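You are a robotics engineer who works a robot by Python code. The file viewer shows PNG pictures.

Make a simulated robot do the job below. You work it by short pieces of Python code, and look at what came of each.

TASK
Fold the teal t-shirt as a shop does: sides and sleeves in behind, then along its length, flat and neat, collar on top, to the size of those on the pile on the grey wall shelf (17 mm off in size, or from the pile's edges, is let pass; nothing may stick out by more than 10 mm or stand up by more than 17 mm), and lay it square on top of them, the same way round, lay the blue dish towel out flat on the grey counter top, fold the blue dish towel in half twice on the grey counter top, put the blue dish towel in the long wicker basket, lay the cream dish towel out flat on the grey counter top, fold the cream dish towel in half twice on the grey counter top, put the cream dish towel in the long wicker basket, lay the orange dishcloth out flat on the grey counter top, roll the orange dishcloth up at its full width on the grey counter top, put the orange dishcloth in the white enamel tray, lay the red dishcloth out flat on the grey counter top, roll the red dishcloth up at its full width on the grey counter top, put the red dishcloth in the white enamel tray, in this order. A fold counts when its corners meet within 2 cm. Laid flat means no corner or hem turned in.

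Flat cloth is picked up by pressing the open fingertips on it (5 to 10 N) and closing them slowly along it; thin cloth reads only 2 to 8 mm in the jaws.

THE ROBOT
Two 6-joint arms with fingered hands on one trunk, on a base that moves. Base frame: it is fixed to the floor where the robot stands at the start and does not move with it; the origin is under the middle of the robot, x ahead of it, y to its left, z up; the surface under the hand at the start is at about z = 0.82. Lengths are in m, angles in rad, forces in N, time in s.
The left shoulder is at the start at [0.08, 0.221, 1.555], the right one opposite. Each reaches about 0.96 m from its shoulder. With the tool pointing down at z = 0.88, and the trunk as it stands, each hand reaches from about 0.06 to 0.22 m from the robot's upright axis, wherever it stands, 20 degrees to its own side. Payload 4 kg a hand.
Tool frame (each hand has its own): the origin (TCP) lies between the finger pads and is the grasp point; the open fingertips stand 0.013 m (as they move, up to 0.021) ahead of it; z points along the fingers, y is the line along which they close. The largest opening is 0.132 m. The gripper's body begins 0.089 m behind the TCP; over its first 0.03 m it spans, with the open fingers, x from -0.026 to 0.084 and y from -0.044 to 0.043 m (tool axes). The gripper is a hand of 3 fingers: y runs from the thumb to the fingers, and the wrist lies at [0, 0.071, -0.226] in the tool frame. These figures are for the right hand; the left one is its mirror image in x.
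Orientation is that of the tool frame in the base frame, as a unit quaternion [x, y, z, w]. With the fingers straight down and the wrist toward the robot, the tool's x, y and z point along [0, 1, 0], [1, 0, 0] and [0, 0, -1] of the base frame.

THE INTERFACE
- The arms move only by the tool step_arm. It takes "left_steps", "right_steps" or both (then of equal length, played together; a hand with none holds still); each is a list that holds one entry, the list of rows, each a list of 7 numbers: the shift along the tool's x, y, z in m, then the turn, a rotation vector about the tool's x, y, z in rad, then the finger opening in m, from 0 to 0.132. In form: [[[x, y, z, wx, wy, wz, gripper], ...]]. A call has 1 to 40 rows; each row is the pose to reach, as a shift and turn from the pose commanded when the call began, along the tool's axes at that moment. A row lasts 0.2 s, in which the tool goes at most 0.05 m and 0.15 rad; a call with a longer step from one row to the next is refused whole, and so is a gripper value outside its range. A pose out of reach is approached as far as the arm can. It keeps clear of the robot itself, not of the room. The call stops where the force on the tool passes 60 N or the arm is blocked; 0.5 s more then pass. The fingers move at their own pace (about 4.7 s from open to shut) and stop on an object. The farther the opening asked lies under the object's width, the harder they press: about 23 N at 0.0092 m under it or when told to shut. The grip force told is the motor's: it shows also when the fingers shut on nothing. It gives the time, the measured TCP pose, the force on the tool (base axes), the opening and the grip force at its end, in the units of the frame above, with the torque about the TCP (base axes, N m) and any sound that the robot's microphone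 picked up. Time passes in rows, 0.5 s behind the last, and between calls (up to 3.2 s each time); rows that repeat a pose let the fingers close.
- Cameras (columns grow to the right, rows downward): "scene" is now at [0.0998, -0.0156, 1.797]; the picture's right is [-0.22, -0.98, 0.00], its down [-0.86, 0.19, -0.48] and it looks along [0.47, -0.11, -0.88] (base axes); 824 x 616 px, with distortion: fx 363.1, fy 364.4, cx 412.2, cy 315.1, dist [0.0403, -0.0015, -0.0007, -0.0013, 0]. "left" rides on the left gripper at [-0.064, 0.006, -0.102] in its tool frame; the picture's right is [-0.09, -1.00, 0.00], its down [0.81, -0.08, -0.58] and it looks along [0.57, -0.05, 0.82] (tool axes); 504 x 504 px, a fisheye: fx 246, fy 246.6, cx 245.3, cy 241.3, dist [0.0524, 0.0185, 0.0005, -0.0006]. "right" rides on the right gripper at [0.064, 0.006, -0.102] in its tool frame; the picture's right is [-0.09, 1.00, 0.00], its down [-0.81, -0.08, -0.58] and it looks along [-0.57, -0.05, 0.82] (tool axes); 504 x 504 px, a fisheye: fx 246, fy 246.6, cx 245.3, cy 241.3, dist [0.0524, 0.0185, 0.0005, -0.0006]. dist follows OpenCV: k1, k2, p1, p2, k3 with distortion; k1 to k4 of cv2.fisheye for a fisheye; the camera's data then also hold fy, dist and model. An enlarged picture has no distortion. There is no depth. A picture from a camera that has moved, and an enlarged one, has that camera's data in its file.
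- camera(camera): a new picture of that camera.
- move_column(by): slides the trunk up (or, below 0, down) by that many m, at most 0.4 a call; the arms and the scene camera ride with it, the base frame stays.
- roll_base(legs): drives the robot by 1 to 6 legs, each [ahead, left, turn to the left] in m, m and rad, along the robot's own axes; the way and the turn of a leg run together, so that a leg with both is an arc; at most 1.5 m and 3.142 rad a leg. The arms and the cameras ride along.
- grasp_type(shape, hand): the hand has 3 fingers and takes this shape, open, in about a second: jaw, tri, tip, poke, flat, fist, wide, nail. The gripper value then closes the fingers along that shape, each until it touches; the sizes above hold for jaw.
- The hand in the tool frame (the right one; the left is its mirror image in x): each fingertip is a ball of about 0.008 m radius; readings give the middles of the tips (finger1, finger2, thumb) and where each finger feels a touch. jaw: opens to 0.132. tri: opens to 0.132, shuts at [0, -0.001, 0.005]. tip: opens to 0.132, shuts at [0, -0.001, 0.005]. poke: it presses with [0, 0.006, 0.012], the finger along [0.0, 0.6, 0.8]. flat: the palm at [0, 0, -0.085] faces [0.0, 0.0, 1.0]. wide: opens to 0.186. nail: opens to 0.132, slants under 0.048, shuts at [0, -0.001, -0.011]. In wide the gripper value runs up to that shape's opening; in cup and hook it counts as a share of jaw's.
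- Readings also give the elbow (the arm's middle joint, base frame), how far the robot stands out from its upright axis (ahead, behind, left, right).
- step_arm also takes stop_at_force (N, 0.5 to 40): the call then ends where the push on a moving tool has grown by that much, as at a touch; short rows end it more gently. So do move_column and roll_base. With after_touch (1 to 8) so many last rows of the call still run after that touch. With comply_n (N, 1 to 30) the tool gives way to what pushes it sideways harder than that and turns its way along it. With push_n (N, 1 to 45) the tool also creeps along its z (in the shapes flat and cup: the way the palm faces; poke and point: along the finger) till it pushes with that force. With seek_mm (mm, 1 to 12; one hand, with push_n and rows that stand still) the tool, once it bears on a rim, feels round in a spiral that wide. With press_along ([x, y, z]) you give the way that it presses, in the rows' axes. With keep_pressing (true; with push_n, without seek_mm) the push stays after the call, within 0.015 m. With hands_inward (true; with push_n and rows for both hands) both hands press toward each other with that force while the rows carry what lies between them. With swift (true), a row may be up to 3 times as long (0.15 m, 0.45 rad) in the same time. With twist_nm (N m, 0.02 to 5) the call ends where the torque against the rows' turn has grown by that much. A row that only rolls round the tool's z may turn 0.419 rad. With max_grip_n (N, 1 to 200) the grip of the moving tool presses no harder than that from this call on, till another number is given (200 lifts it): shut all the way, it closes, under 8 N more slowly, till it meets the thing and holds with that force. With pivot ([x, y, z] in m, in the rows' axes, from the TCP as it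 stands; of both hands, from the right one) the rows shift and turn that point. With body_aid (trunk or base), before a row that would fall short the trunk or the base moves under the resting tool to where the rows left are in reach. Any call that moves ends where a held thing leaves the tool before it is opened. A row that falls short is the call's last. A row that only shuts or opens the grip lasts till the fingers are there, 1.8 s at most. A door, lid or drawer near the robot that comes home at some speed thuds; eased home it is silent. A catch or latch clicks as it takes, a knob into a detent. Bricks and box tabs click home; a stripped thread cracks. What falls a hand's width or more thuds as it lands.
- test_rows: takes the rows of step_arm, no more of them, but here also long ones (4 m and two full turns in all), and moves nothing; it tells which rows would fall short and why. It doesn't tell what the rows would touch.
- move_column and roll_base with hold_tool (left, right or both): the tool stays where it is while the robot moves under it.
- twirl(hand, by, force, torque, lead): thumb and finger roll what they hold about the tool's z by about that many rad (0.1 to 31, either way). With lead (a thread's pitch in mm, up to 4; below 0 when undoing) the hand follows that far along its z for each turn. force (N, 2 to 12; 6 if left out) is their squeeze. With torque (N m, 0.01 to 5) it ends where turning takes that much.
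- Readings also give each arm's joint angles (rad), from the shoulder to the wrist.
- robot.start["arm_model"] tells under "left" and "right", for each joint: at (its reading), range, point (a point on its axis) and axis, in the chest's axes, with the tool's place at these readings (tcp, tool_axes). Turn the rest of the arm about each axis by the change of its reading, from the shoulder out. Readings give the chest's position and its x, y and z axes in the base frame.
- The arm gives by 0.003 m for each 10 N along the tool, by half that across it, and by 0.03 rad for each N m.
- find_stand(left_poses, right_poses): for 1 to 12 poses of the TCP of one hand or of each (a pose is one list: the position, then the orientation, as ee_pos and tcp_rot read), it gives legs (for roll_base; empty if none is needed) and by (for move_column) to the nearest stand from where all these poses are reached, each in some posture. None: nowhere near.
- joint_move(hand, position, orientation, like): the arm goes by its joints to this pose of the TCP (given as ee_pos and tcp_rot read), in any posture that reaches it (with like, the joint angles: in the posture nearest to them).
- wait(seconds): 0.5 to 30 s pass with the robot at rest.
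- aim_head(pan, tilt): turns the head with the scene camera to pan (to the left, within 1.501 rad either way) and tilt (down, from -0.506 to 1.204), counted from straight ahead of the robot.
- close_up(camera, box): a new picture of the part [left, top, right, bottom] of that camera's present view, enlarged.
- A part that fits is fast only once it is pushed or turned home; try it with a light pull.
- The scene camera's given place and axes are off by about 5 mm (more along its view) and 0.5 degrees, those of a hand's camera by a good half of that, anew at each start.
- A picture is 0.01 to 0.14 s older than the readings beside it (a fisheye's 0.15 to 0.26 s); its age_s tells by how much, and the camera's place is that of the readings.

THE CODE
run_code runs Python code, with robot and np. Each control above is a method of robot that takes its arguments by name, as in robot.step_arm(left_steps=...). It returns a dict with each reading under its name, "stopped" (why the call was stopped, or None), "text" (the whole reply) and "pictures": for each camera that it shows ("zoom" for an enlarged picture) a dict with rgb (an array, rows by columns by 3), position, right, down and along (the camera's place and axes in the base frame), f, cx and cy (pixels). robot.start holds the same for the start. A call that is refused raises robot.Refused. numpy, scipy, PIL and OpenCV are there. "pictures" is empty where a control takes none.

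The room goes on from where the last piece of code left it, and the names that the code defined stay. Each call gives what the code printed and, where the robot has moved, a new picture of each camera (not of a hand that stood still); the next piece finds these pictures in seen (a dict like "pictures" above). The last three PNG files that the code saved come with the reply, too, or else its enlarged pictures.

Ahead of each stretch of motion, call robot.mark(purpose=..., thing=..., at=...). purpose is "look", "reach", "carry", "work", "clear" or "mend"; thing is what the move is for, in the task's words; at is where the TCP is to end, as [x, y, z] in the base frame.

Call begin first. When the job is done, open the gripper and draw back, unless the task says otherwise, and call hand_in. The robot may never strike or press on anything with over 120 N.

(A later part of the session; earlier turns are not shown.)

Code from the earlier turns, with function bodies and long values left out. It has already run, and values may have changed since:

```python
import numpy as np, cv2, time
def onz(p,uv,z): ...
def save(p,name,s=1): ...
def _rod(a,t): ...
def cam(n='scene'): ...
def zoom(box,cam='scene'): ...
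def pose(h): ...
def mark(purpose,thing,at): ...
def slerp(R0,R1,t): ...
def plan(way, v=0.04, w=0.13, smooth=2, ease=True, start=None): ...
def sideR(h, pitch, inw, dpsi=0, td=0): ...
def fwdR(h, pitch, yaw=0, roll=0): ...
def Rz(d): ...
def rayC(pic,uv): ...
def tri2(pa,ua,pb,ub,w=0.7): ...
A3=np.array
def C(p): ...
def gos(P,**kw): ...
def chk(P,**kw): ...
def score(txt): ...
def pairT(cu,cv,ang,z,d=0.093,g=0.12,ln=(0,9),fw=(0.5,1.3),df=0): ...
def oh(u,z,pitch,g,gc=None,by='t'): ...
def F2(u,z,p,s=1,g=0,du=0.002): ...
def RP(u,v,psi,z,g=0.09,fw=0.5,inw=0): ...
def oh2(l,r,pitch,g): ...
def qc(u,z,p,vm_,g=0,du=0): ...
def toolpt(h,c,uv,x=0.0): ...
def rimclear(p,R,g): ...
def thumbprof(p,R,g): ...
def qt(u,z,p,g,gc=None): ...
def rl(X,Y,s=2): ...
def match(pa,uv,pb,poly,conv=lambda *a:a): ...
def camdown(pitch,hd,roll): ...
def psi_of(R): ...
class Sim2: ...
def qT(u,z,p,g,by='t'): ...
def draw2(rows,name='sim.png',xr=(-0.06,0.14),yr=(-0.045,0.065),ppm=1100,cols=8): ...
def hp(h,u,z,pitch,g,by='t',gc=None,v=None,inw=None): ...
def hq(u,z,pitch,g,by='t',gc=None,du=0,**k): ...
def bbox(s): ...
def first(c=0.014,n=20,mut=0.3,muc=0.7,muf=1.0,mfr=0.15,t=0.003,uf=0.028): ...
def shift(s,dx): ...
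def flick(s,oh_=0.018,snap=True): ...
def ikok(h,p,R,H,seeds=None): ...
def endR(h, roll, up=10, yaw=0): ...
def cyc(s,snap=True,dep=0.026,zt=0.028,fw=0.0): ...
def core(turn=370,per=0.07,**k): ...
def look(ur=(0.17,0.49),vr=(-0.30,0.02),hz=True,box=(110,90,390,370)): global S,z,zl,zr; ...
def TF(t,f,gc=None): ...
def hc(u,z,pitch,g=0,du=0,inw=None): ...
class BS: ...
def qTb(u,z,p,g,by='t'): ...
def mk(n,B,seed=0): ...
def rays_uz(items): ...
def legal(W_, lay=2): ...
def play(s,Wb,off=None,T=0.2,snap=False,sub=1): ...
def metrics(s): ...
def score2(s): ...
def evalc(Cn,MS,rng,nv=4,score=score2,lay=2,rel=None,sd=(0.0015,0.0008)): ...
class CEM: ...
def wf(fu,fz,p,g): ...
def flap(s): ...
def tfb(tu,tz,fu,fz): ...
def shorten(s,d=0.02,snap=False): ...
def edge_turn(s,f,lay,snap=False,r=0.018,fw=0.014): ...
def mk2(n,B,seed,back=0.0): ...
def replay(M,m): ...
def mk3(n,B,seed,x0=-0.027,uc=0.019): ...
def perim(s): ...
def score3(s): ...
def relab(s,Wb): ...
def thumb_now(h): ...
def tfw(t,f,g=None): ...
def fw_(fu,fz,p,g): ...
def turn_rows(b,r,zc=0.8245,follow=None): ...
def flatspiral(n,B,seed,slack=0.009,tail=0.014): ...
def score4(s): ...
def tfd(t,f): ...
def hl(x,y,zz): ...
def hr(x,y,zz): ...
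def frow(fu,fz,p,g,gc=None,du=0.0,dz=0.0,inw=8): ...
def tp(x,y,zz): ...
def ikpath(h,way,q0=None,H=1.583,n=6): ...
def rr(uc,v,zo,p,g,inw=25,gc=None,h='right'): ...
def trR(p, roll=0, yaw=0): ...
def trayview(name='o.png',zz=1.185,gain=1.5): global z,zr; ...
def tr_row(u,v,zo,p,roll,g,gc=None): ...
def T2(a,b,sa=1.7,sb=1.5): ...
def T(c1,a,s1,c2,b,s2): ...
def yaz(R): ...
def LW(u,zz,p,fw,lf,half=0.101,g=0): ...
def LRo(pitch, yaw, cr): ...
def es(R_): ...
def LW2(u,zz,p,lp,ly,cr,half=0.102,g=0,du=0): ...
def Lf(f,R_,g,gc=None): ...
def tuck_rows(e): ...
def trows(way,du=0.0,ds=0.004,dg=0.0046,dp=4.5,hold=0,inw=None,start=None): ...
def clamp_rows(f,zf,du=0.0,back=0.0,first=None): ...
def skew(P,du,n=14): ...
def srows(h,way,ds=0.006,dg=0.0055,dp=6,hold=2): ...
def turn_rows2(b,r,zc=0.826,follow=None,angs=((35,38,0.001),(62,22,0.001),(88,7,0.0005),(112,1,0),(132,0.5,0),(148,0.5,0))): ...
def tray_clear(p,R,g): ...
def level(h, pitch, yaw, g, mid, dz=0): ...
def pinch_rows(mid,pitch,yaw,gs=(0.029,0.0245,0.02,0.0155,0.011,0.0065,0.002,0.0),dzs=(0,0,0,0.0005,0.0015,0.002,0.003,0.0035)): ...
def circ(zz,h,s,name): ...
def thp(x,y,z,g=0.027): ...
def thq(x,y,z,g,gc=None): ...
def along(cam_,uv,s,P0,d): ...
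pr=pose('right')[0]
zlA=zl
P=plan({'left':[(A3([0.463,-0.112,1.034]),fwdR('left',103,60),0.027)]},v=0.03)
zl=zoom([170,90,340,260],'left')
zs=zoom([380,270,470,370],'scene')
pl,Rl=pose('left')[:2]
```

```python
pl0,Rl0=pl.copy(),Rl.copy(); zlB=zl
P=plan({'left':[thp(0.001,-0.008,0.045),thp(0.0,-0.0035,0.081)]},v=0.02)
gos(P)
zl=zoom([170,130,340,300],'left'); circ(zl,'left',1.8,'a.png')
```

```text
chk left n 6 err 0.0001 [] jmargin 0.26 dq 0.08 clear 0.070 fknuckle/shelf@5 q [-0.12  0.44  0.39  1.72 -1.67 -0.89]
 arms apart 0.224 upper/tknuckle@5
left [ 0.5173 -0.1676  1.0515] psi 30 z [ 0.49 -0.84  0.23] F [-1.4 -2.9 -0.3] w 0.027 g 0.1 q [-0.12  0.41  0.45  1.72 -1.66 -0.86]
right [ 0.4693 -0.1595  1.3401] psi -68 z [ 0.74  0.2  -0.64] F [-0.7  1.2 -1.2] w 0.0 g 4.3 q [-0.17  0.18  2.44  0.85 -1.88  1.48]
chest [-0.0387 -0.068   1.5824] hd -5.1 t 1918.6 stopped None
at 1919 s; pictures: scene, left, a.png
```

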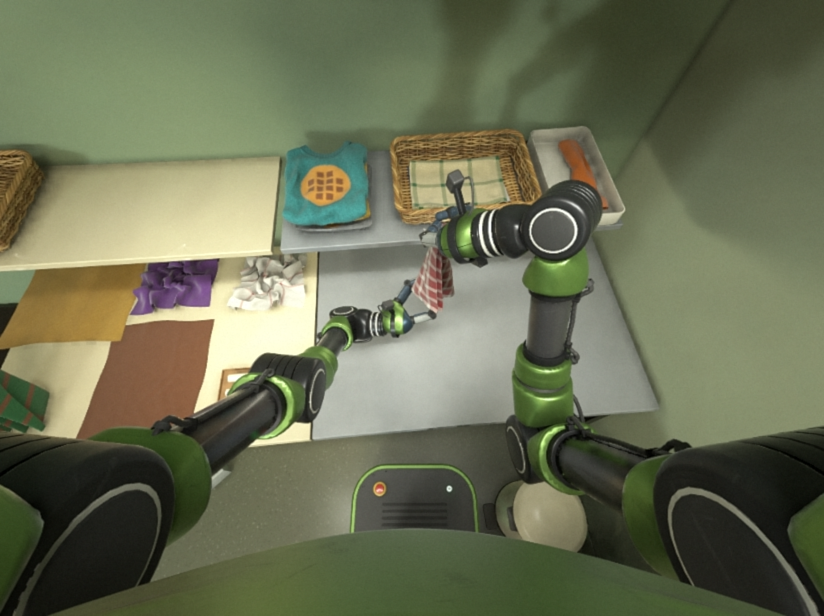

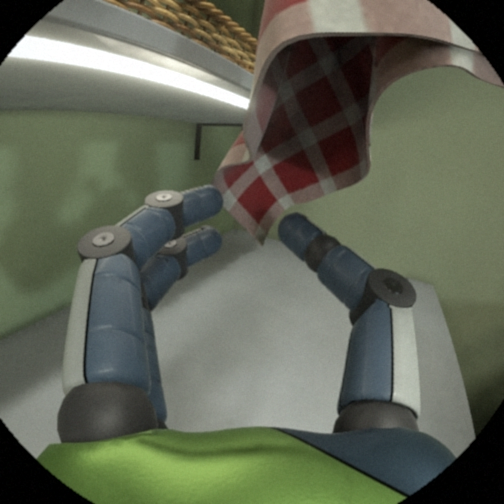

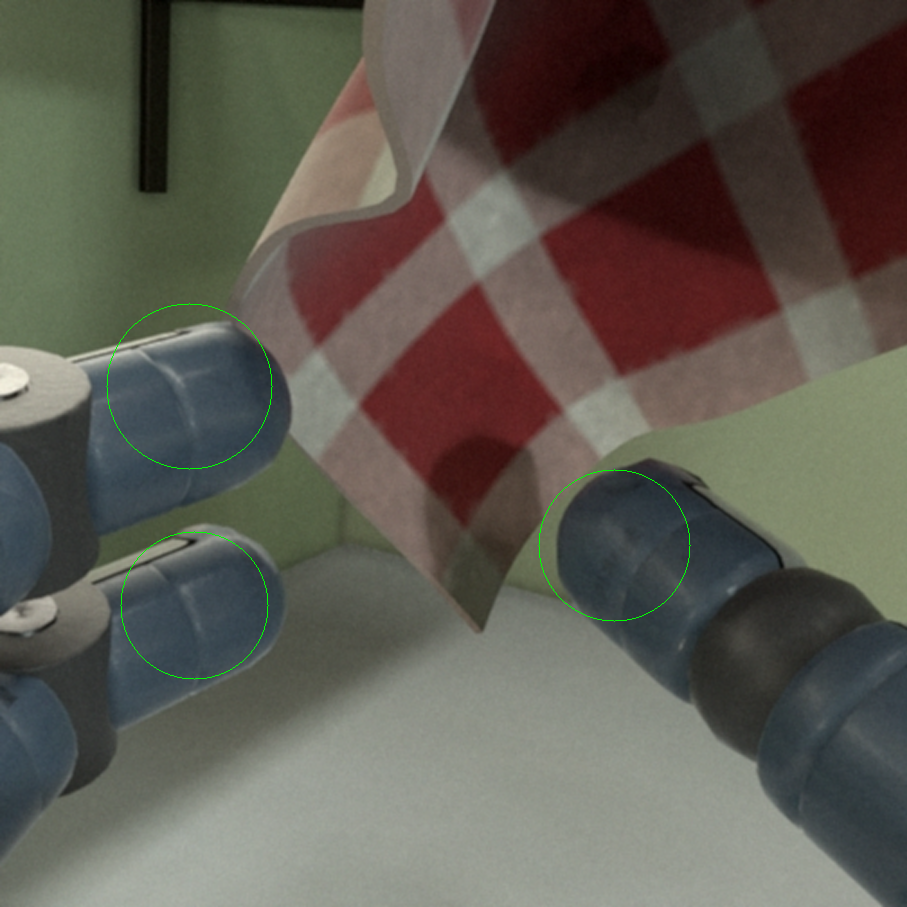

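```python
pl,Rl=pose('left')[:2]
for n,a,b,c in [('c',(481,633),(373,607),(335,848)),('sq top',(466,529),(346,538),(318,779)),('L1',(319,464),(262,505),(238,738)),('Li',(320,346),(249,426),(228,663)),('R1',(603,456),(402,481),(393,728)),('R2',(650,432),(431,457),(427,704)),('Ri',(617,377),(408,423),(402,670)),('R3',(808,381),(531,412),(521,663)),('mid',(502,170),(322,285),(322,535))]:
    r=tri2(zl,(a[0]/1.8,a[1]/1.8),zlB,(b[0]/1.8,b[1]/1.8)); X=A3(r[0]); r2=tri2(zl,(a[0]/1.8,a[1]/1.8),zlA,(c[0]/1.8,c[1]/1.8))
    print(n,X.round(4),round(r[1],4),'tool',(Rl.T@(X-pl)).round(4),(Rl.T@(A3(r2[0])-pl)).round(4),round(r2[1],4))
```

```text
c [ 0.5236 -0.2081  1.027 ] 0.0025 tool [ 0.0327 -0.015   0.0315] [ 0.028  -0.0128  0.0238] 0.0019
sq top [ 0.5278 -0.2064  1.0411] 0.0007 tool [ 0.0191 -0.0105  0.0354] [ 0.0136 -0.0087  0.0246] 0.0041
L1 [ 0.5564 -0.2154  1.0425] 0.0016 tool [0.0227 0.0096 0.0574] [0.0124 0.0102 0.0363] 0.0038
Li [ 0.5599 -0.2175  1.059 ] 0.0014 tool [0.0075 0.0115 0.0646] [-0.0066  0.0109  0.0278] 0.0064
R1 [ 0.5068 -0.1922  1.0573] 0.0048 tool [-0.0019 -0.0215  0.0169] [-0.001  -0.0222  0.0182] 0.0049
R2 [ 0.5013 -0.1905  1.0616] 0.0038 tool [-0.0071 -0.0254  0.0137] [-0.0048 -0.0271  0.0184] 0.0033
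Ri [ 0.5055 -0.1891  1.0669] 0.0042 tool [-0.012  -0.0211  0.0158] [-0.011  -0.022   0.0178] 0.0041
R3 [ 0.4867 -0.1943  1.0696] 0.0021 tool [-0.0157 -0.04    0.0115] [-0.0139 -0.0418  0.0156] 0.0023
mid [ 0.5139 -0.1723  1.0864] 0.0043 tool [-0.0334 -0.0054  0.0103] [-0.0334 -0.0059  0.0101] 0.0039
at 1919 s; pictures: none, as the robot has not moved
```

```python
from scipy.optimize import least_squares, minimize
zl=zoom([170,130,340,300],'left'); save(zl,'a.png',1.8)
def fitgrid(pic,s,obs,d0=0.15):
    o=C(pic['position']) if False else None
    rays=[]
    for (a,b),uv in obs:
        p_,d_=rayC(pic,(uv[0]/s,uv[1]/s)); rays.append((A3(p_),A3(d_)))
    # camera centre = common point of the rays
    M=sum(np.eye(3)-np.outer(d,d) for _,d in rays); o=np.linalg.solve(M,sum((np.eye(3)-np.outer(d,d))@p for p,d in rays))
    ds=[d*np.sign(d@(pose('left')[0]-o)) for _,d in rays]; G_=np.array([g for g,_ in obs])
    prs=[(i,j,np.linalg.norm(G_[i]-G_[j])) for i in range(len(obs)) for j in range(i) if np.linalg.norm(G_[i]-G_[j])<0.036]
    cons=[{'type':'ineq','fun':(lambda t,i=i,j=j,L=L:(L+0.0003)**2-np.sum((t[i]*ds[i]-t[j]*ds[j])**2))} for i,j,L in prs]
    r=minimize(lambda t:-t.sum(),np.full(len(obs),0.08),constraints=cons,method='SLSQP',options=dict(maxiter=500,ftol=1e-12))
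    return [o+t*d for t,d in zip(r.x,ds)]
pp,ss=0.0305,0.0088
obs=[((0,0),(481,633)),((ss,ss),(466,529)),((ss,0),(441,583)),((pp,0),(319,464)),((pp,ss),(360,407)),((pp+ss,ss),(320,346)),((0,pp),(603,456)),((0,pp+ss),(650,432)),((ss,pp),(562,412)),((ss,pp+ss),(617,377)),((pp,pp),(479,280)),((pp+ss,pp+ss),(502,170)),((pp+ss,pp),(445,220)),((pp,pp+ss),(541,236))]
for (g,uv),X in zip(obs,fitgrid(zl,1.8,obs)): print(np.round(g,3),(Rl.T@(X-pl)).round(4))
```

```text
[0 0] [ 0.0212 -0.0117  0.0151]
[0.009 0.009] [ 0.0111 -0.0089  0.0224]
[0.009 0.   ] [ 0.0156 -0.0062  0.0169]
[0.03 0.  ] [-0.0001  0.0091  0.0152]
[0.03  0.009] [-0.0039  0.0051  0.0224]
[0.039 0.009] [-0.0115  0.0099  0.0209]
[0.   0.03] [ 0.0073 -0.0272  0.0371]
[0.    0.039] [ 0.0045 -0.0332  0.0394]
[0.009 0.03 ] [ 0.002  -0.021   0.0381]
[0.009 0.039] [-0.0024 -0.0276  0.0404]
[0.03 0.03] [-0.0149 -0.0079  0.0362]
[0.039 0.039] [-0.0269 -0.0092  0.0396]
[0.039 0.03 ] [-0.0219 -0.003   0.0354]
[0.03  0.039] [-0.0197 -0.0148  0.0395]
at 1920 s; pictures: a.png
```

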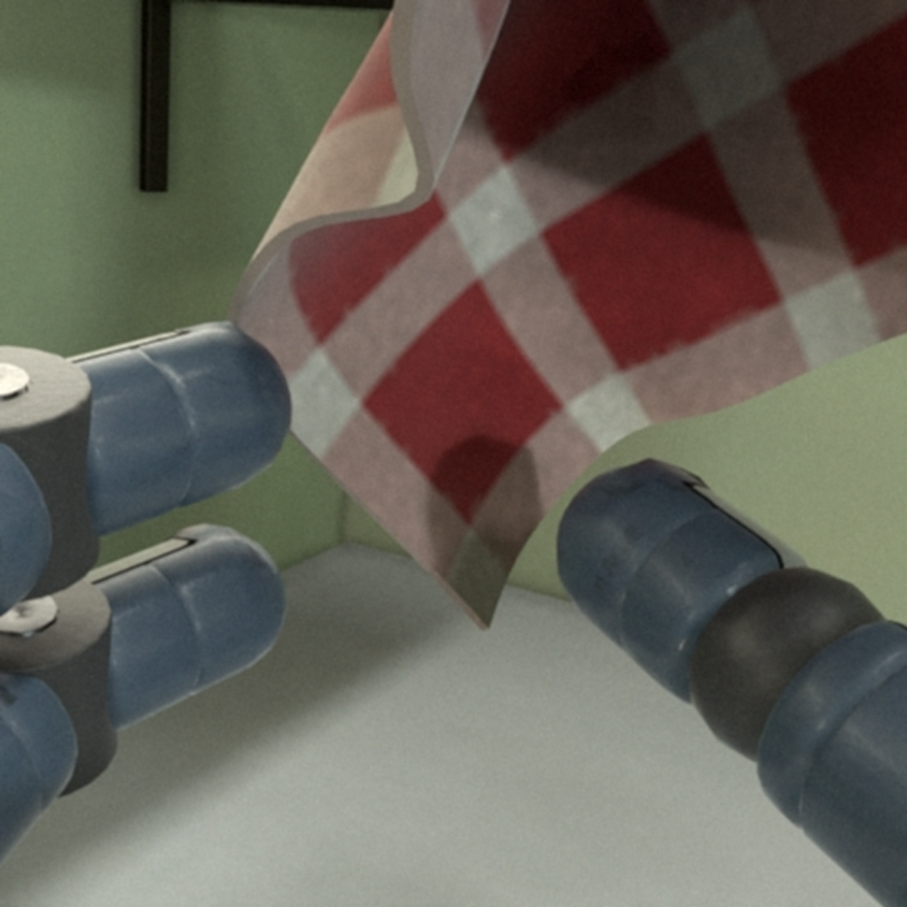

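```python
pl0,Rl0=pl.copy(),Rl.copy()
rows=[thp(0.001,-0.023,-0.003,0.030),thp(0.003,-0.0235,-0.010,0.034),thp(0.005,-0.024,-0.016,0.038),thp(0.006,-0.025,-0.018,0.042),thp(0.006,-0.025,-0.018,0.044)]
gos({'left':rows})
zl=zoom([170,130,340,300],'left'); save(zl,'a.png',1.8)
```

```text
chk left n 5 err 0.0011 [] jmargin 0.18 dq 0.10 clear 0.074 fknuckle/shelf@0 q [-0.08  0.5   0.21  1.68 -1.71 -0.99]
 arms apart 0.211 upper/tknuckle@4
left [ 0.5125 -0.1475  1.0405] psi 30 z [ 0.49 -0.84  0.23] F [-1.3 -3.  -0.5] w 0.0429 g 0.1 q [-0.08  0.48  0.27  1.68 -1.71 -0.97]
right [ 0.4697 -0.1595  1.3399] psi -68 z [ 0.74  0.2  -0.64] F [-0.3  0.9 -1. ] w 0.0 g 4.3 q [-0.17  0.17  2.44  0.85 -1.88  1.47]
chest [-0.0384 -0.0681  1.5834] hd -5.1 t 1921.2 stopped None
at 1921 s; pictures: scene, left, a.png
```

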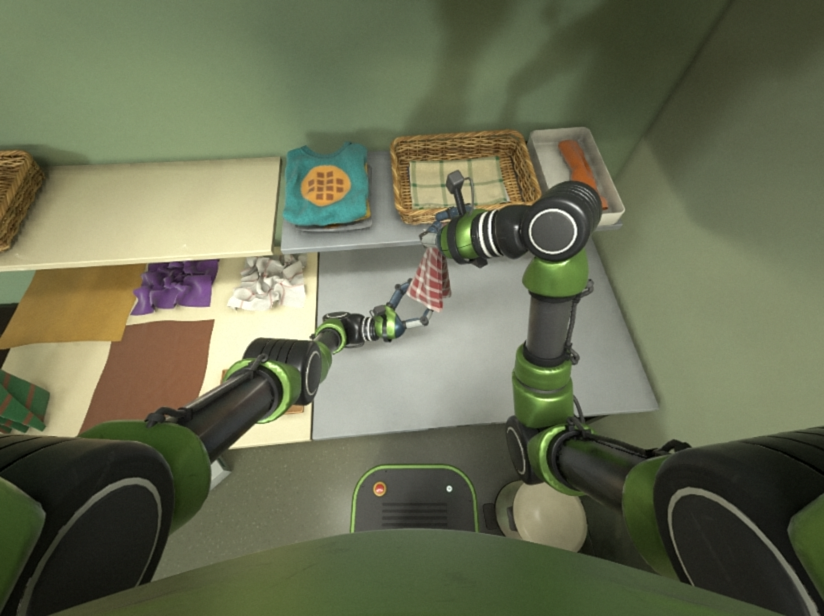

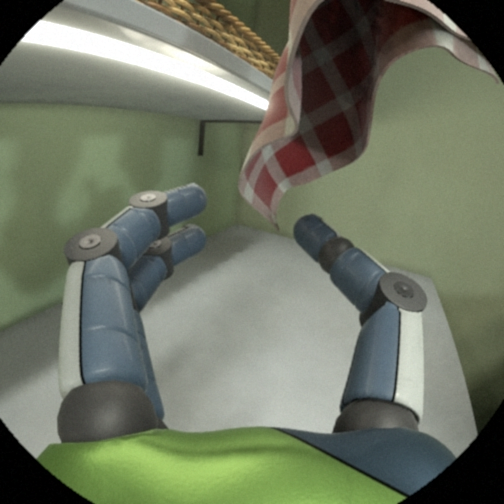

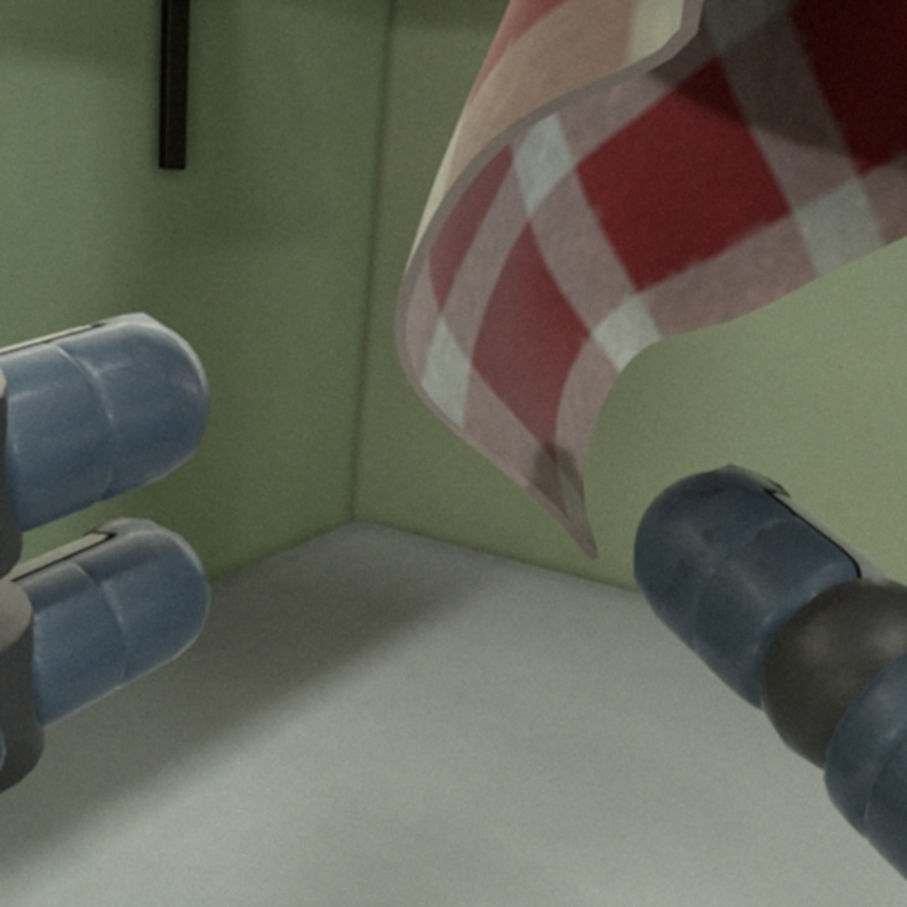

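```python
pl,Rl=pose('left')[:2]
for n,a,b,c in [('c',(596,556),(373,607),(335,848)),('L1',(462,428),(262,505),(238,738)),('Li',(441,315),(249,426),(228,663)),('R1',(620,371),(402,481),(393,728)),('R2',(662,336),(431,457),(427,704)),('Ri',(637,289),(408,423),(402,670)),('R3',(819,277),(531,412),(521,663))]:
    r=tri2(zl,(a[0]/1.8,a[1]/1.8),zlB,(b[0]/1.8,b[1]/1.8)); X=A3(r[0]); r2=tri2(zl,(a[0]/1.8,a[1]/1.8),zlA,(c[0]/1.8,c[1]/1.8))
    print(n,X.round(4),round(r[1],4),'tool',(Rl.T@(X-pl)).round(4),(Rl.T@(A3(r2[0])-pl)).round(4),round(r2[1],4))
obs=[((0,0),(596,556)),((ss,ss),(558,462)),((pp,0),(462,428)),((pp,ss),(472,368)),((pp+ss,ss),(441,315)),((pp+ss,0),(420,384)),((0,pp),(620,371)),((0,pp+ss),(662,336)),((ss,pp),(590,333)),((ss,pp+ss),(637,289)),((pp,pp),(530,219)),((pp+ss,pp),(512,150)),((pp,pp+ss),(576,164))]
for (g,uv),X in zip(obs,fitgrid(zl,1.8,obs)): print(np.round(g,3),(Rl.T@(X-pl)).round(4))
```

```text
c [ 0.4978 -0.1657  1.0382] 0.0006 tool [ 0.0042 -0.0219  0.0075] [ 0.0078 -0.0232  0.0128] 0.0013
L1 [ 0.5071 -0.1475  1.0535] 0.0006 tool [-0.0133 -0.0047  0.0003] [-0.0106 -0.0054  0.0062] 0.0002
Li [ 0.5109 -0.1485  1.0635] 0.0001 tool [-0.0224 -0.0019  0.0054] [-0.0213 -0.0022  0.0087] 0.0006
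R1 [ 0.5031 -0.1808  1.0557] 0.0001 tool [-0.0092 -0.0249  0.0269] [-0.0051 -0.0272  0.0364] 0.0002
R2 [ 0.4999 -0.1841  1.0599] 0.0 tool [-0.013  -0.0294  0.0291] [-0.0089 -0.0323  0.0396] 0.0
Ri [ 0.5024 -0.18    1.0651] 0.0002 tool [-0.0186 -0.0251  0.028 ] [-0.0153 -0.0273  0.0371] 0.0004
R3 [ 0.4845 -0.1871  1.0685] 0.0 tool [-0.0225 -0.0442  0.026 ] [-0.0196 -0.0476  0.0345] 0.0004
[0 0] [ 0.0148 -0.0264  0.0248]
[0.009 0.009] [ 0.0056 -0.0207  0.0314]
[0.03 0.  ] [-0.0033 -0.007   0.0209]
[0.03  0.009] [-0.0089 -0.0076  0.0248]
[0.039 0.009] [-0.0143 -0.0035  0.0262]
[0.039 0.   ] [-0.0054 -0.0021  0.0271]
[0.   0.03] [-0.0001 -0.0301  0.0482]
[0.    0.039] [-0.0047 -0.0352  0.0505]
[0.009 0.03 ] [-0.0063 -0.0244  0.045 ]
[0.009 0.039] [-0.0115 -0.03    0.0483]
[0.03 0.03] [-0.0229 -0.0131  0.0361]
[0.039 0.03 ] [-0.0309 -0.0096  0.0336]
[0.03  0.039] [-0.028  -0.0182  0.0416]
at 1921 s; pictures: none, as the robot has not moved
```

```python
pl0,Rl0=pl.copy(),Rl.copy()
rows=[thp(-0.003,-0.033,0.010,0.041),thp(-0.006,-0.034,0.018,0.037),thp(-0.008,-0.0335,0.024,0.032),thp(-0.008,-0.032,0.0245,0.027),thp(-0.008,-0.030,0.0245,0.022),thp(-0.008,-0.028,0.0245,0.017),thp(-0.008,-0.0265,0.0245,0.012),thp(-0.008,-0.025,0.0245,0.007),thp(-0.008,-0.024,0.0245,0.002),thp(-0.008,-0.024,0.0245,0.0),thp(-0.008,-0.024,0.0245,0.0)]
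gos({'left':rows},max_grip_n=9)
zl=zoom([170,130,340,300],'left'); save(zl,'a.png',1.8)
```

```text
chk left n 11 err 0.0001 [] jmargin 0.27 dq 0.10 clear 0.070 fknuckle/shelf@2 q [-0.13  0.38  0.5   1.73 -1.65 -0.84]
 arms apart 0.220 upper/tknuckle@0
left [ 0.5088 -0.1706  1.0533] psi 30 z [ 0.49 -0.84  0.23] F [-1.  -2.4 -0.4] w 0.0 g 8.5 q [-0.13  0.35  0.56  1.74 -1.65 -0.81]
right [ 0.4696 -0.1596  1.34  ] psi -68 z [ 0.74  0.2  -0.64] F [-0.5  1.4 -0.5] w 0.0 g 4.4 q [-0.17  0.18  2.44  0.85 -1.88  1.47]
chest [-0.0386 -0.0681  1.5828] hd -5.1 t 1929.3 stopped None
at 1930 s; pictures: scene, left, a.png
```

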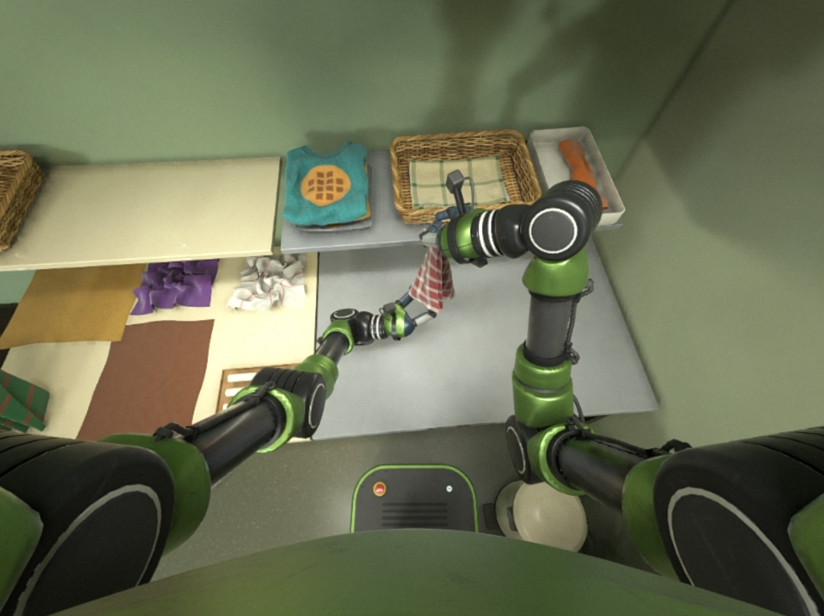

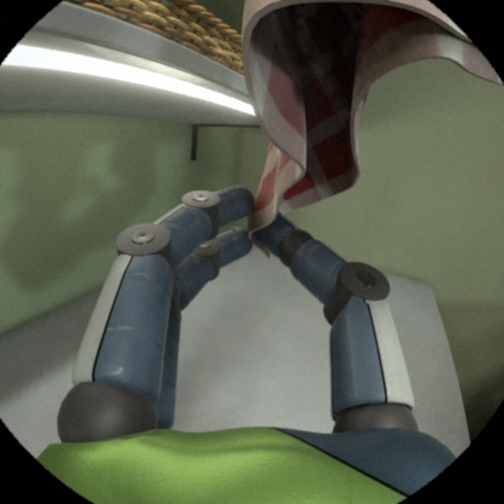

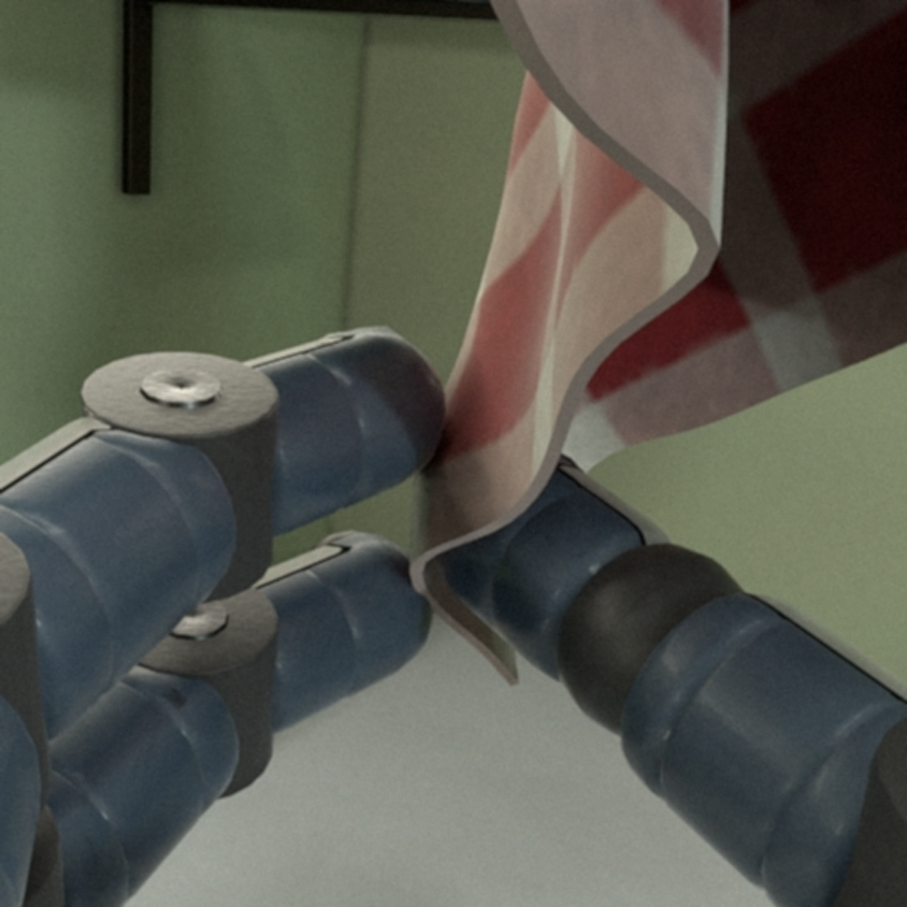

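```python
pl,Rl=pose('left')[:2]; pr,Rr=pose('right')[:2]
Rl1=sideR('left',60,12)@_rod(np.array([0,0,1.]),np.radians(20))
if Rl1[1,1]>0: Rl1=sideR('left',60,12)@_rod(np.array([0,0,1.]),np.radians(-20))
Rr1=fwdR('right',62,42,0)
pl1=A3([0.47,-0.07,1.235]); pr1=A3([0.455,-0.305,1.125])
d0=pr-pl; d1=pr1-pl1; m0=(pr+pl)/2; m1=(pr1+pl1)/2; u0=d0/np.linalg.norm(d0); u1=d1/np.linalg.norm(d1); om=np.arccos(u0@u1)
wl=[];wr=[]
for s,L in ((0.12,0.28),(0.3,0.268),(0.55,0.262),(0.8,0.26),(1.0,np.linalg.norm(d1))):
    u=(np.sin((1-s)*om)*u0+np.sin(s*om)*u1)/np.sin(om); m=m0+(m1-m0)*s
    wl.append((m-u*L/2,slerp(Rl,Rl1,s),0.0)); wr.append((m+u*L/2,slerp(Rr,Rr1,s),0.0))
P=plan({'left':wl,'right':wr},v=0.025,w=0.10)
print(chk(P)); print(np.round([np.linalg.norm(a[0]-b[0]) for a,b in zip(P['left'],P['right'])],3)); print(Rl1.round(2))
```

```text
chk left n 22 err 0.0001 [] jmargin 0.02 dq 0.18 clear 0.031 fknuckle/shelf@8 q [-0.57 -0.01  2.3  -0.31 -1.99  0.09]
 chk right n 22 err 0.0192 [11, 12, 13, 14, 15, 16, 17, 18, 19, 20, 21] jmargin 0.00 dq 0.06 clear 0.076 fknuckle/shelf@21 q [ 0.44  0.02  1.72  1.25 -2.01  0.34]
 arms apart 0.188 cam/tknuckle@13

[0.288 0.284 0.28  0.275 0.27  0.268 0.265 0.261 0.257 0.256 0.258 0.258 0.256 0.253 0.253 0.255 0.257 0.256 0.255 0.256 0.259 0.26 ]
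[[ 0.34  0.41  0.85]
 [ 0.92 -0.33 -0.21]
 [ 0.2   0.85 -0.49]]
at 1930 s; pictures: none, as the robot has not moved
```

```python
def swap(pl1,Rl1,pr1,Rr1):
    d0=pr-pl; d1=pr1-pl1; m0=(pr+pl)/2; m1=(pr1+pl1)/2; u0=d0/np.linalg.norm(d0); u1=d1/np.linalg.norm(d1); om=np.arccos(u0@u1)
    wl=[];wr=[]
    for s,L in ((0.12,0.28),(0.3,0.268),(0.55,0.262),(0.8,0.26),(1.0,np.linalg.norm(d1))):
        u=(np.sin((1-s)*om)*u0+np.sin(s*om)*u1)/np.sin(om); m=m0+(m1-m0)*s+A3([-0.012,0,0])*np.sin(np.pi*s)
        wl.append((m-u*L/2,slerp(Rl,Rl1,s),0.0)); wr.append((m+u*L/2,slerp(Rr,Rr1,s),0.0))
    return plan({'left':wl,'right':wr},v=0.025,w=0.10)
P=swap(A3([0.47,-0.06,1.215]),Rl1,A3([0.46,-0.275,1.07]),fwdR('right',62,26,0))
s=chk(P); print(s)
if s.count('[]')==2:
    mark('work','red dishcloth',P['left'][-1][0]); gos(P)
```

```text
chk left n 22 err 0.0001 [] jmargin 0.09 dq 0.18 clear 0.042 fknuckle/shelf@9 q [-0.54 -0.06  2.29 -0.29 -1.92  0.09]
 chk right n 22 err 0.0001 [] jmargin 0.13 dq 0.07 clear 0.099 fknuckle/shelf@19 q [ 0.33 -0.16  1.75  1.2  -1.64  0.33]
 arms apart 0.183 cam/cam@21

 chk left n 22 err 0.0001 [] jmargin 0.09 dq 0.18 clear 0.042 fknuckle/shelf@9 q [-0.54 -0.06  2.29 -0.29 -1.92  0.09]
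 chk right n 22 err 0.0001 [] jmargin 0.13 dq 0.07 clear 0.099 fknuckle/shelf@19 q [ 0.33 -0.16  1.75  1.2  -1.64  0.33]
 arms apart 0.183 cam/cam@21
left [ 0.4696 -0.0607  1.2161] psi -40 z [ 0.85 -0.21 -0.49] F [-0.9 -0.2  0.3] w 0.0 g 9.6 q [-0.54 -0.06  2.3  -0.29 -1.92  0.09]
right [ 0.4606 -0.2754  1.0698] psi -64 z [ 0.8   0.38 -0.47] F [0.5 1.3 0.9] w 0.0 g 3.7 q [ 0.33 -0.16  1.75  1.2  -1.63  0.33]
chest [-0.0401 -0.0685  1.5828] hd -5.1 t 1935.0 stopped None
at 1935 s; pictures: scene, right, left
```

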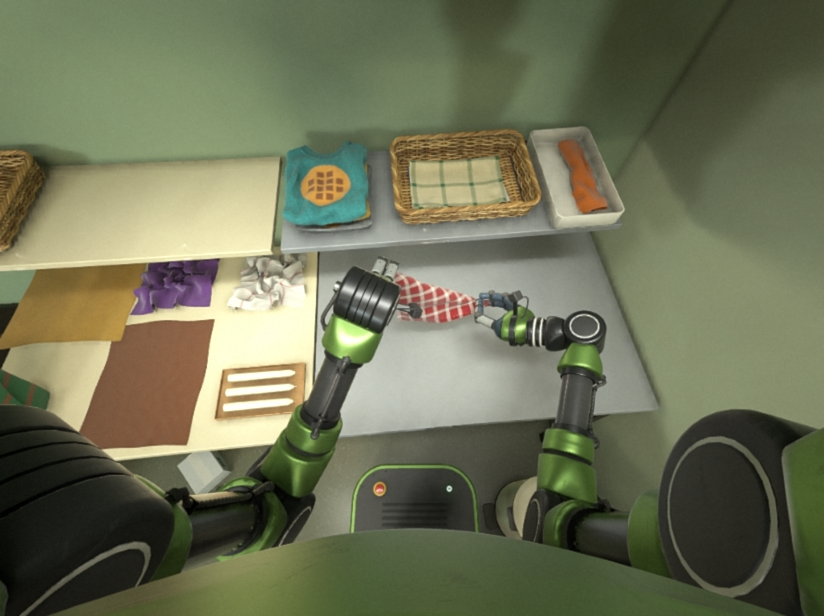

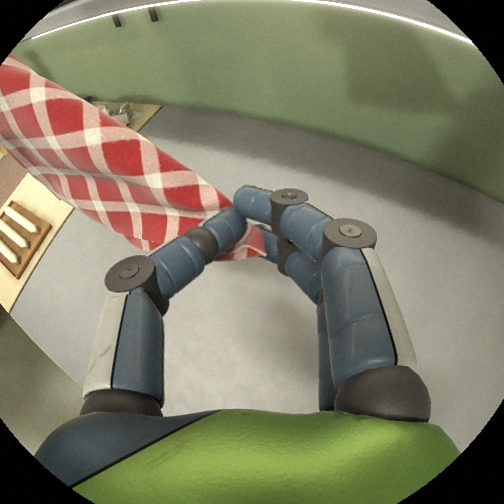

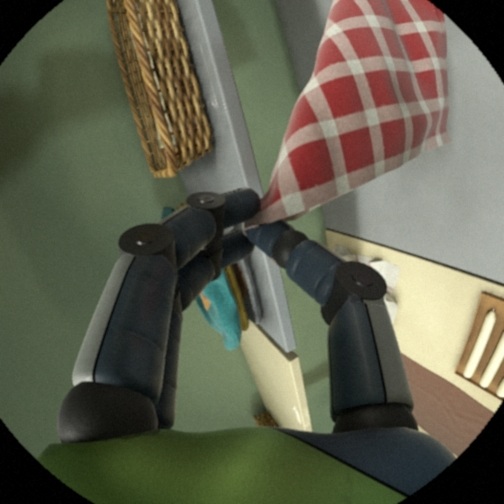

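```python
pr,Rr=pose('right')[:2]; Rr2=fwdR('right',68,38,0)
rows=[(pr,Rr,0.014),(pr,Rr,0.016),(pr+A3([0,-0.002,0]),Rr,0.02)]
for s in (0.2,0.45,0.75,1.0): rows.append((pr+(A3([0.425,-0.25,1.035])-pr)*s+A3([0,-0.02,0])*np.sin(np.pi*s),slerp(Rr,Rr2,s),0.027))
mark('reach','red dishcloth',A3([0.45,-0.12,1.02]))
gos({'right':rows})
zs=zoom([360,255,450,345],'scene'); save(zs,'a.png',1.3)
```

```text
chk right n 7 err 0.0000 [] jmargin 0.21 dq 0.08 clear 0.099 fknuckle/shelf@2 q [ 0.36 -0.14  1.56  1.23 -1.79  0.03]
 arms apart 0.186 cam/cam@0
left [ 0.4696 -0.0604  1.2159] psi -39 z [ 0.85 -0.21 -0.49] F [-0.9 -0.3  0.2] w 0.0 g 9.4 q [-0.54 -0.06  2.3  -0.29 -1.92  0.09]
right [ 0.4242 -0.2495  1.0347] psi -52 z [ 0.73  0.58 -0.37] F [0.5 0.9 1.4] w 0.0262 g 0.2 q [ 0.37 -0.14  1.57  1.24 -1.8   0.03]
chest [-0.0401 -0.0684  1.5828] hd -5.1 t 1938.2 stopped None
at 1939 s; pictures: scene, right, a.png
```

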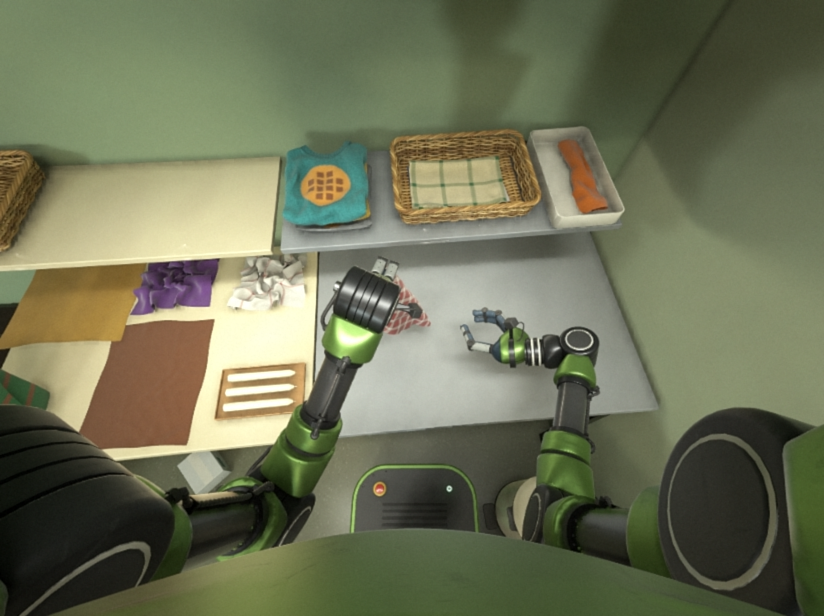

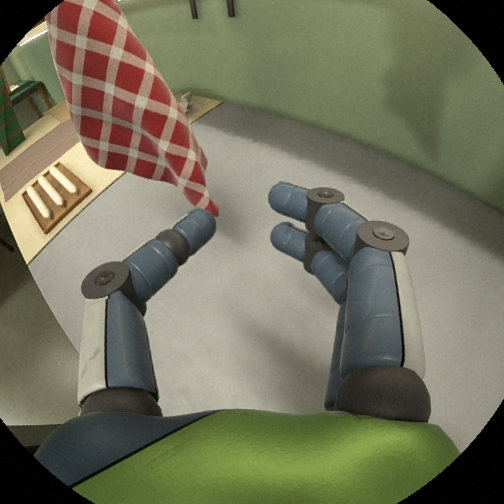

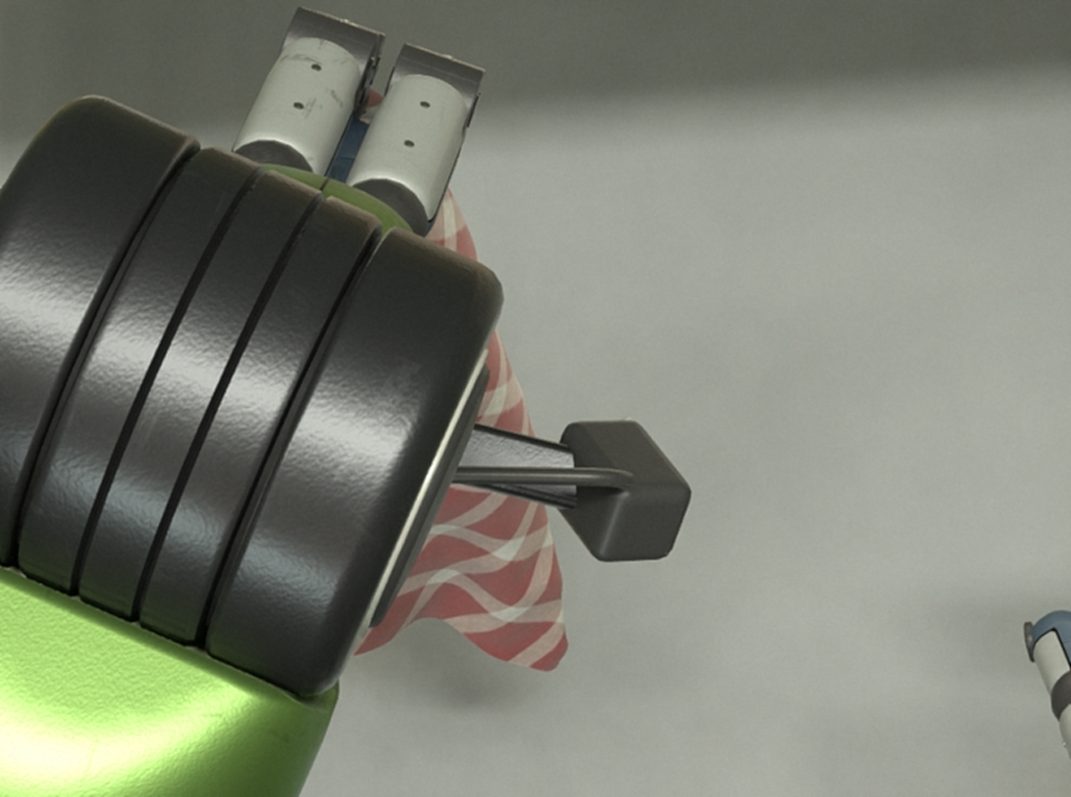

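```python
l_=cam('left'); save(l_,'a.png',1.6)
zr=zoom([30,0,250,230],'right'); save(zr,'b.png',1.8)
zl=zoom([240,90,460,290],'left'); save(zl,'c.png',1.8)
```

```text
at 1943 s; pictures: a.png, b.png, c.png
```

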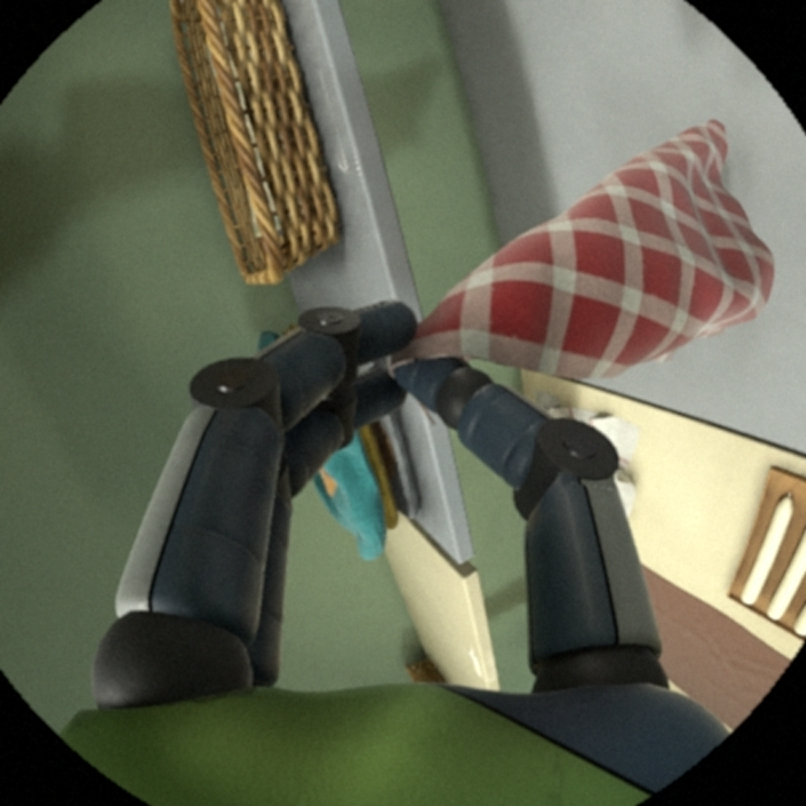

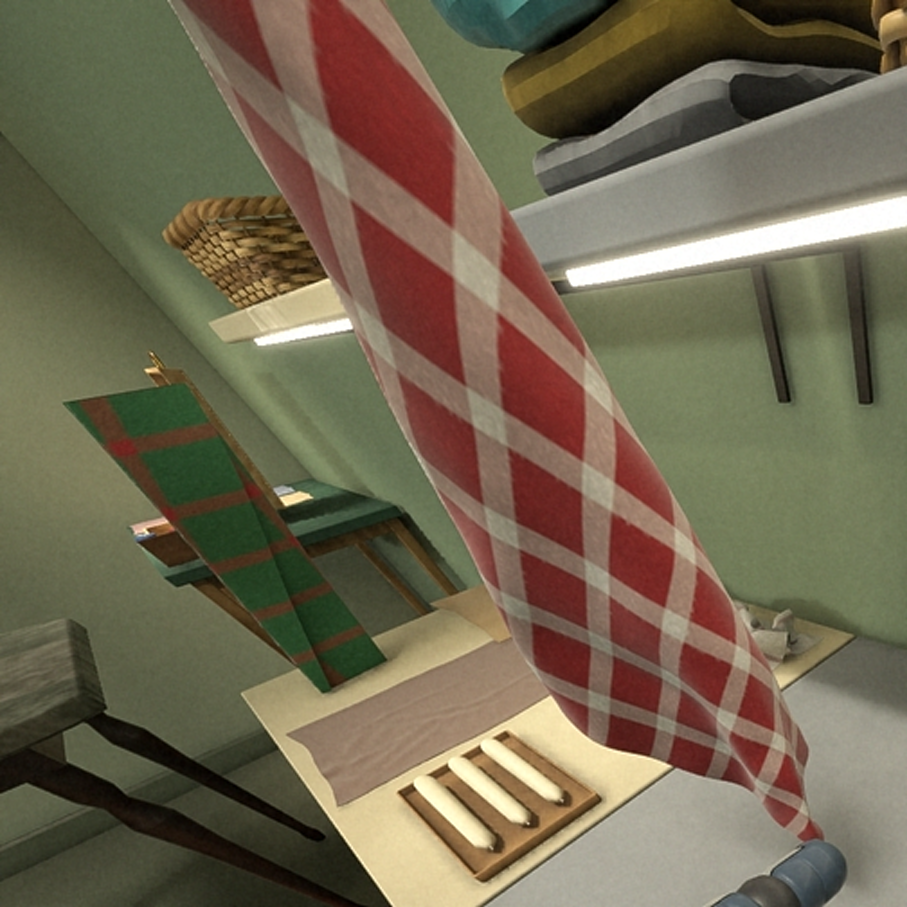

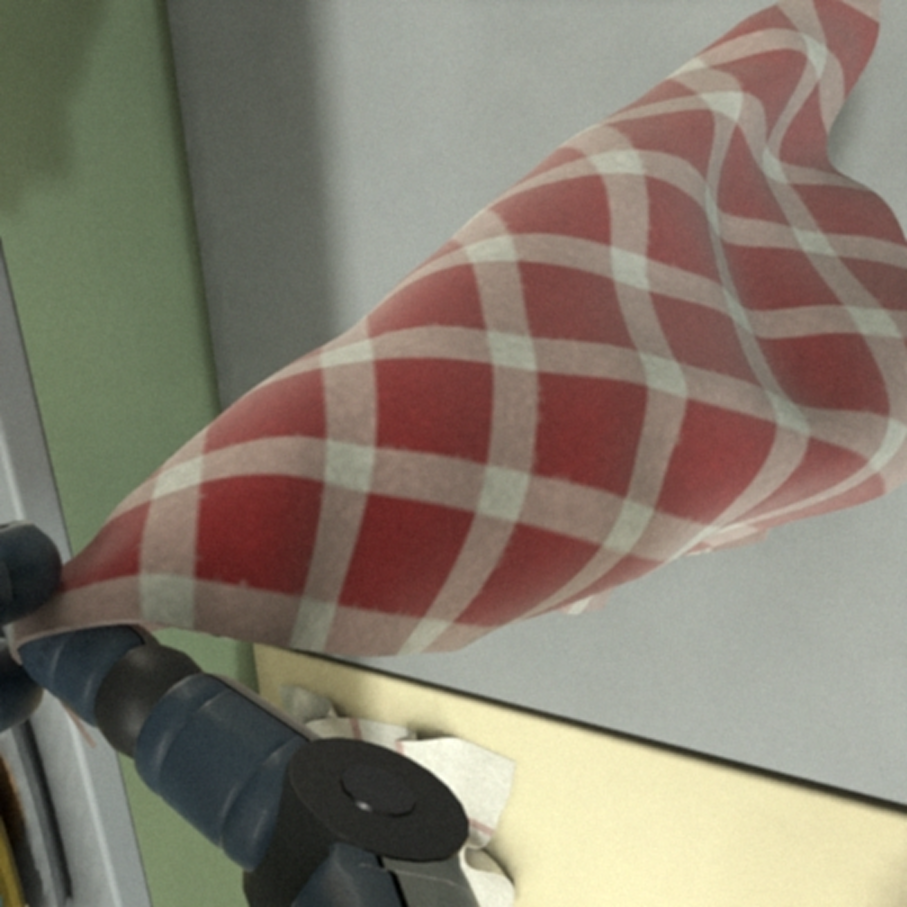

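```python
pl,Rl=pose('left')[:2]
for r in (20,-20):
    R_=fwdR('left',58,14,r); print(r,(-R_[:,0]).round(2))
rr_=20 if (-fwdR('left',58,14,20)[1,0])>(-fwdR('left',58,14,-20)[1,0]) else -20
Rl2=fwdR('left',58,14,rr_)
P=plan({'left':[(A3([0.48,-0.085,1.225]),Rl2,0.0)]},v=0.02,w=0.13)
s=chk(P); print(s)
if s.count('[]')==1:
    mark('work','red dishcloth',P['left'][-1][0]); gos(P)
    zs=zoom([360,250,450,345],'scene'); save(zs,'a.png',1.3)
    zr=zoom([30,20,250,240],'right'); save(zr,'b.png',1.8)
```

```text
20 [ 0.4  -0.45  0.8 ]
-20 [0.57 0.21 0.8 ]
 chk left n 19 err 0.0001 [] jmargin 0.08 dq 0.11 clear 0.107 fknuckle/shelf@18 q [-0.36 -0.25  2.27  0.65 -0.81  1.59]
 arms apart 0.178 tknuckle/cam@12

 chk left n 19 err 0.0001 [] jmargin 0.08 dq 0.11 clear 0.107 fknuckle/shelf@18 q [-0.36 -0.25  2.27  0.65 -0.81  1.59]
 arms apart 0.178 tknuckle/cam@12
left [ 0.4801 -0.0849  1.2248] psi 87 z [ 0.82 -0.21 -0.53] F [-1.  -0.6  0.5] w 0.0 g 8.6 q [-0.36 -0.26  2.28  0.65 -0.8   1.59]
right [ 0.4247 -0.2496  1.0345] psi -52 z [ 0.73  0.57 -0.37] F [0.8 0.9 1.3] w 0.0262 g 0.0 q [ 0.37 -0.14  1.57  1.24 -1.8   0.03]
chest [-0.0403 -0.0682  1.5828] hd -5.1 t 1948.1 stopped None
at 1949 s; pictures: scene, left, a.png, b.png
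```

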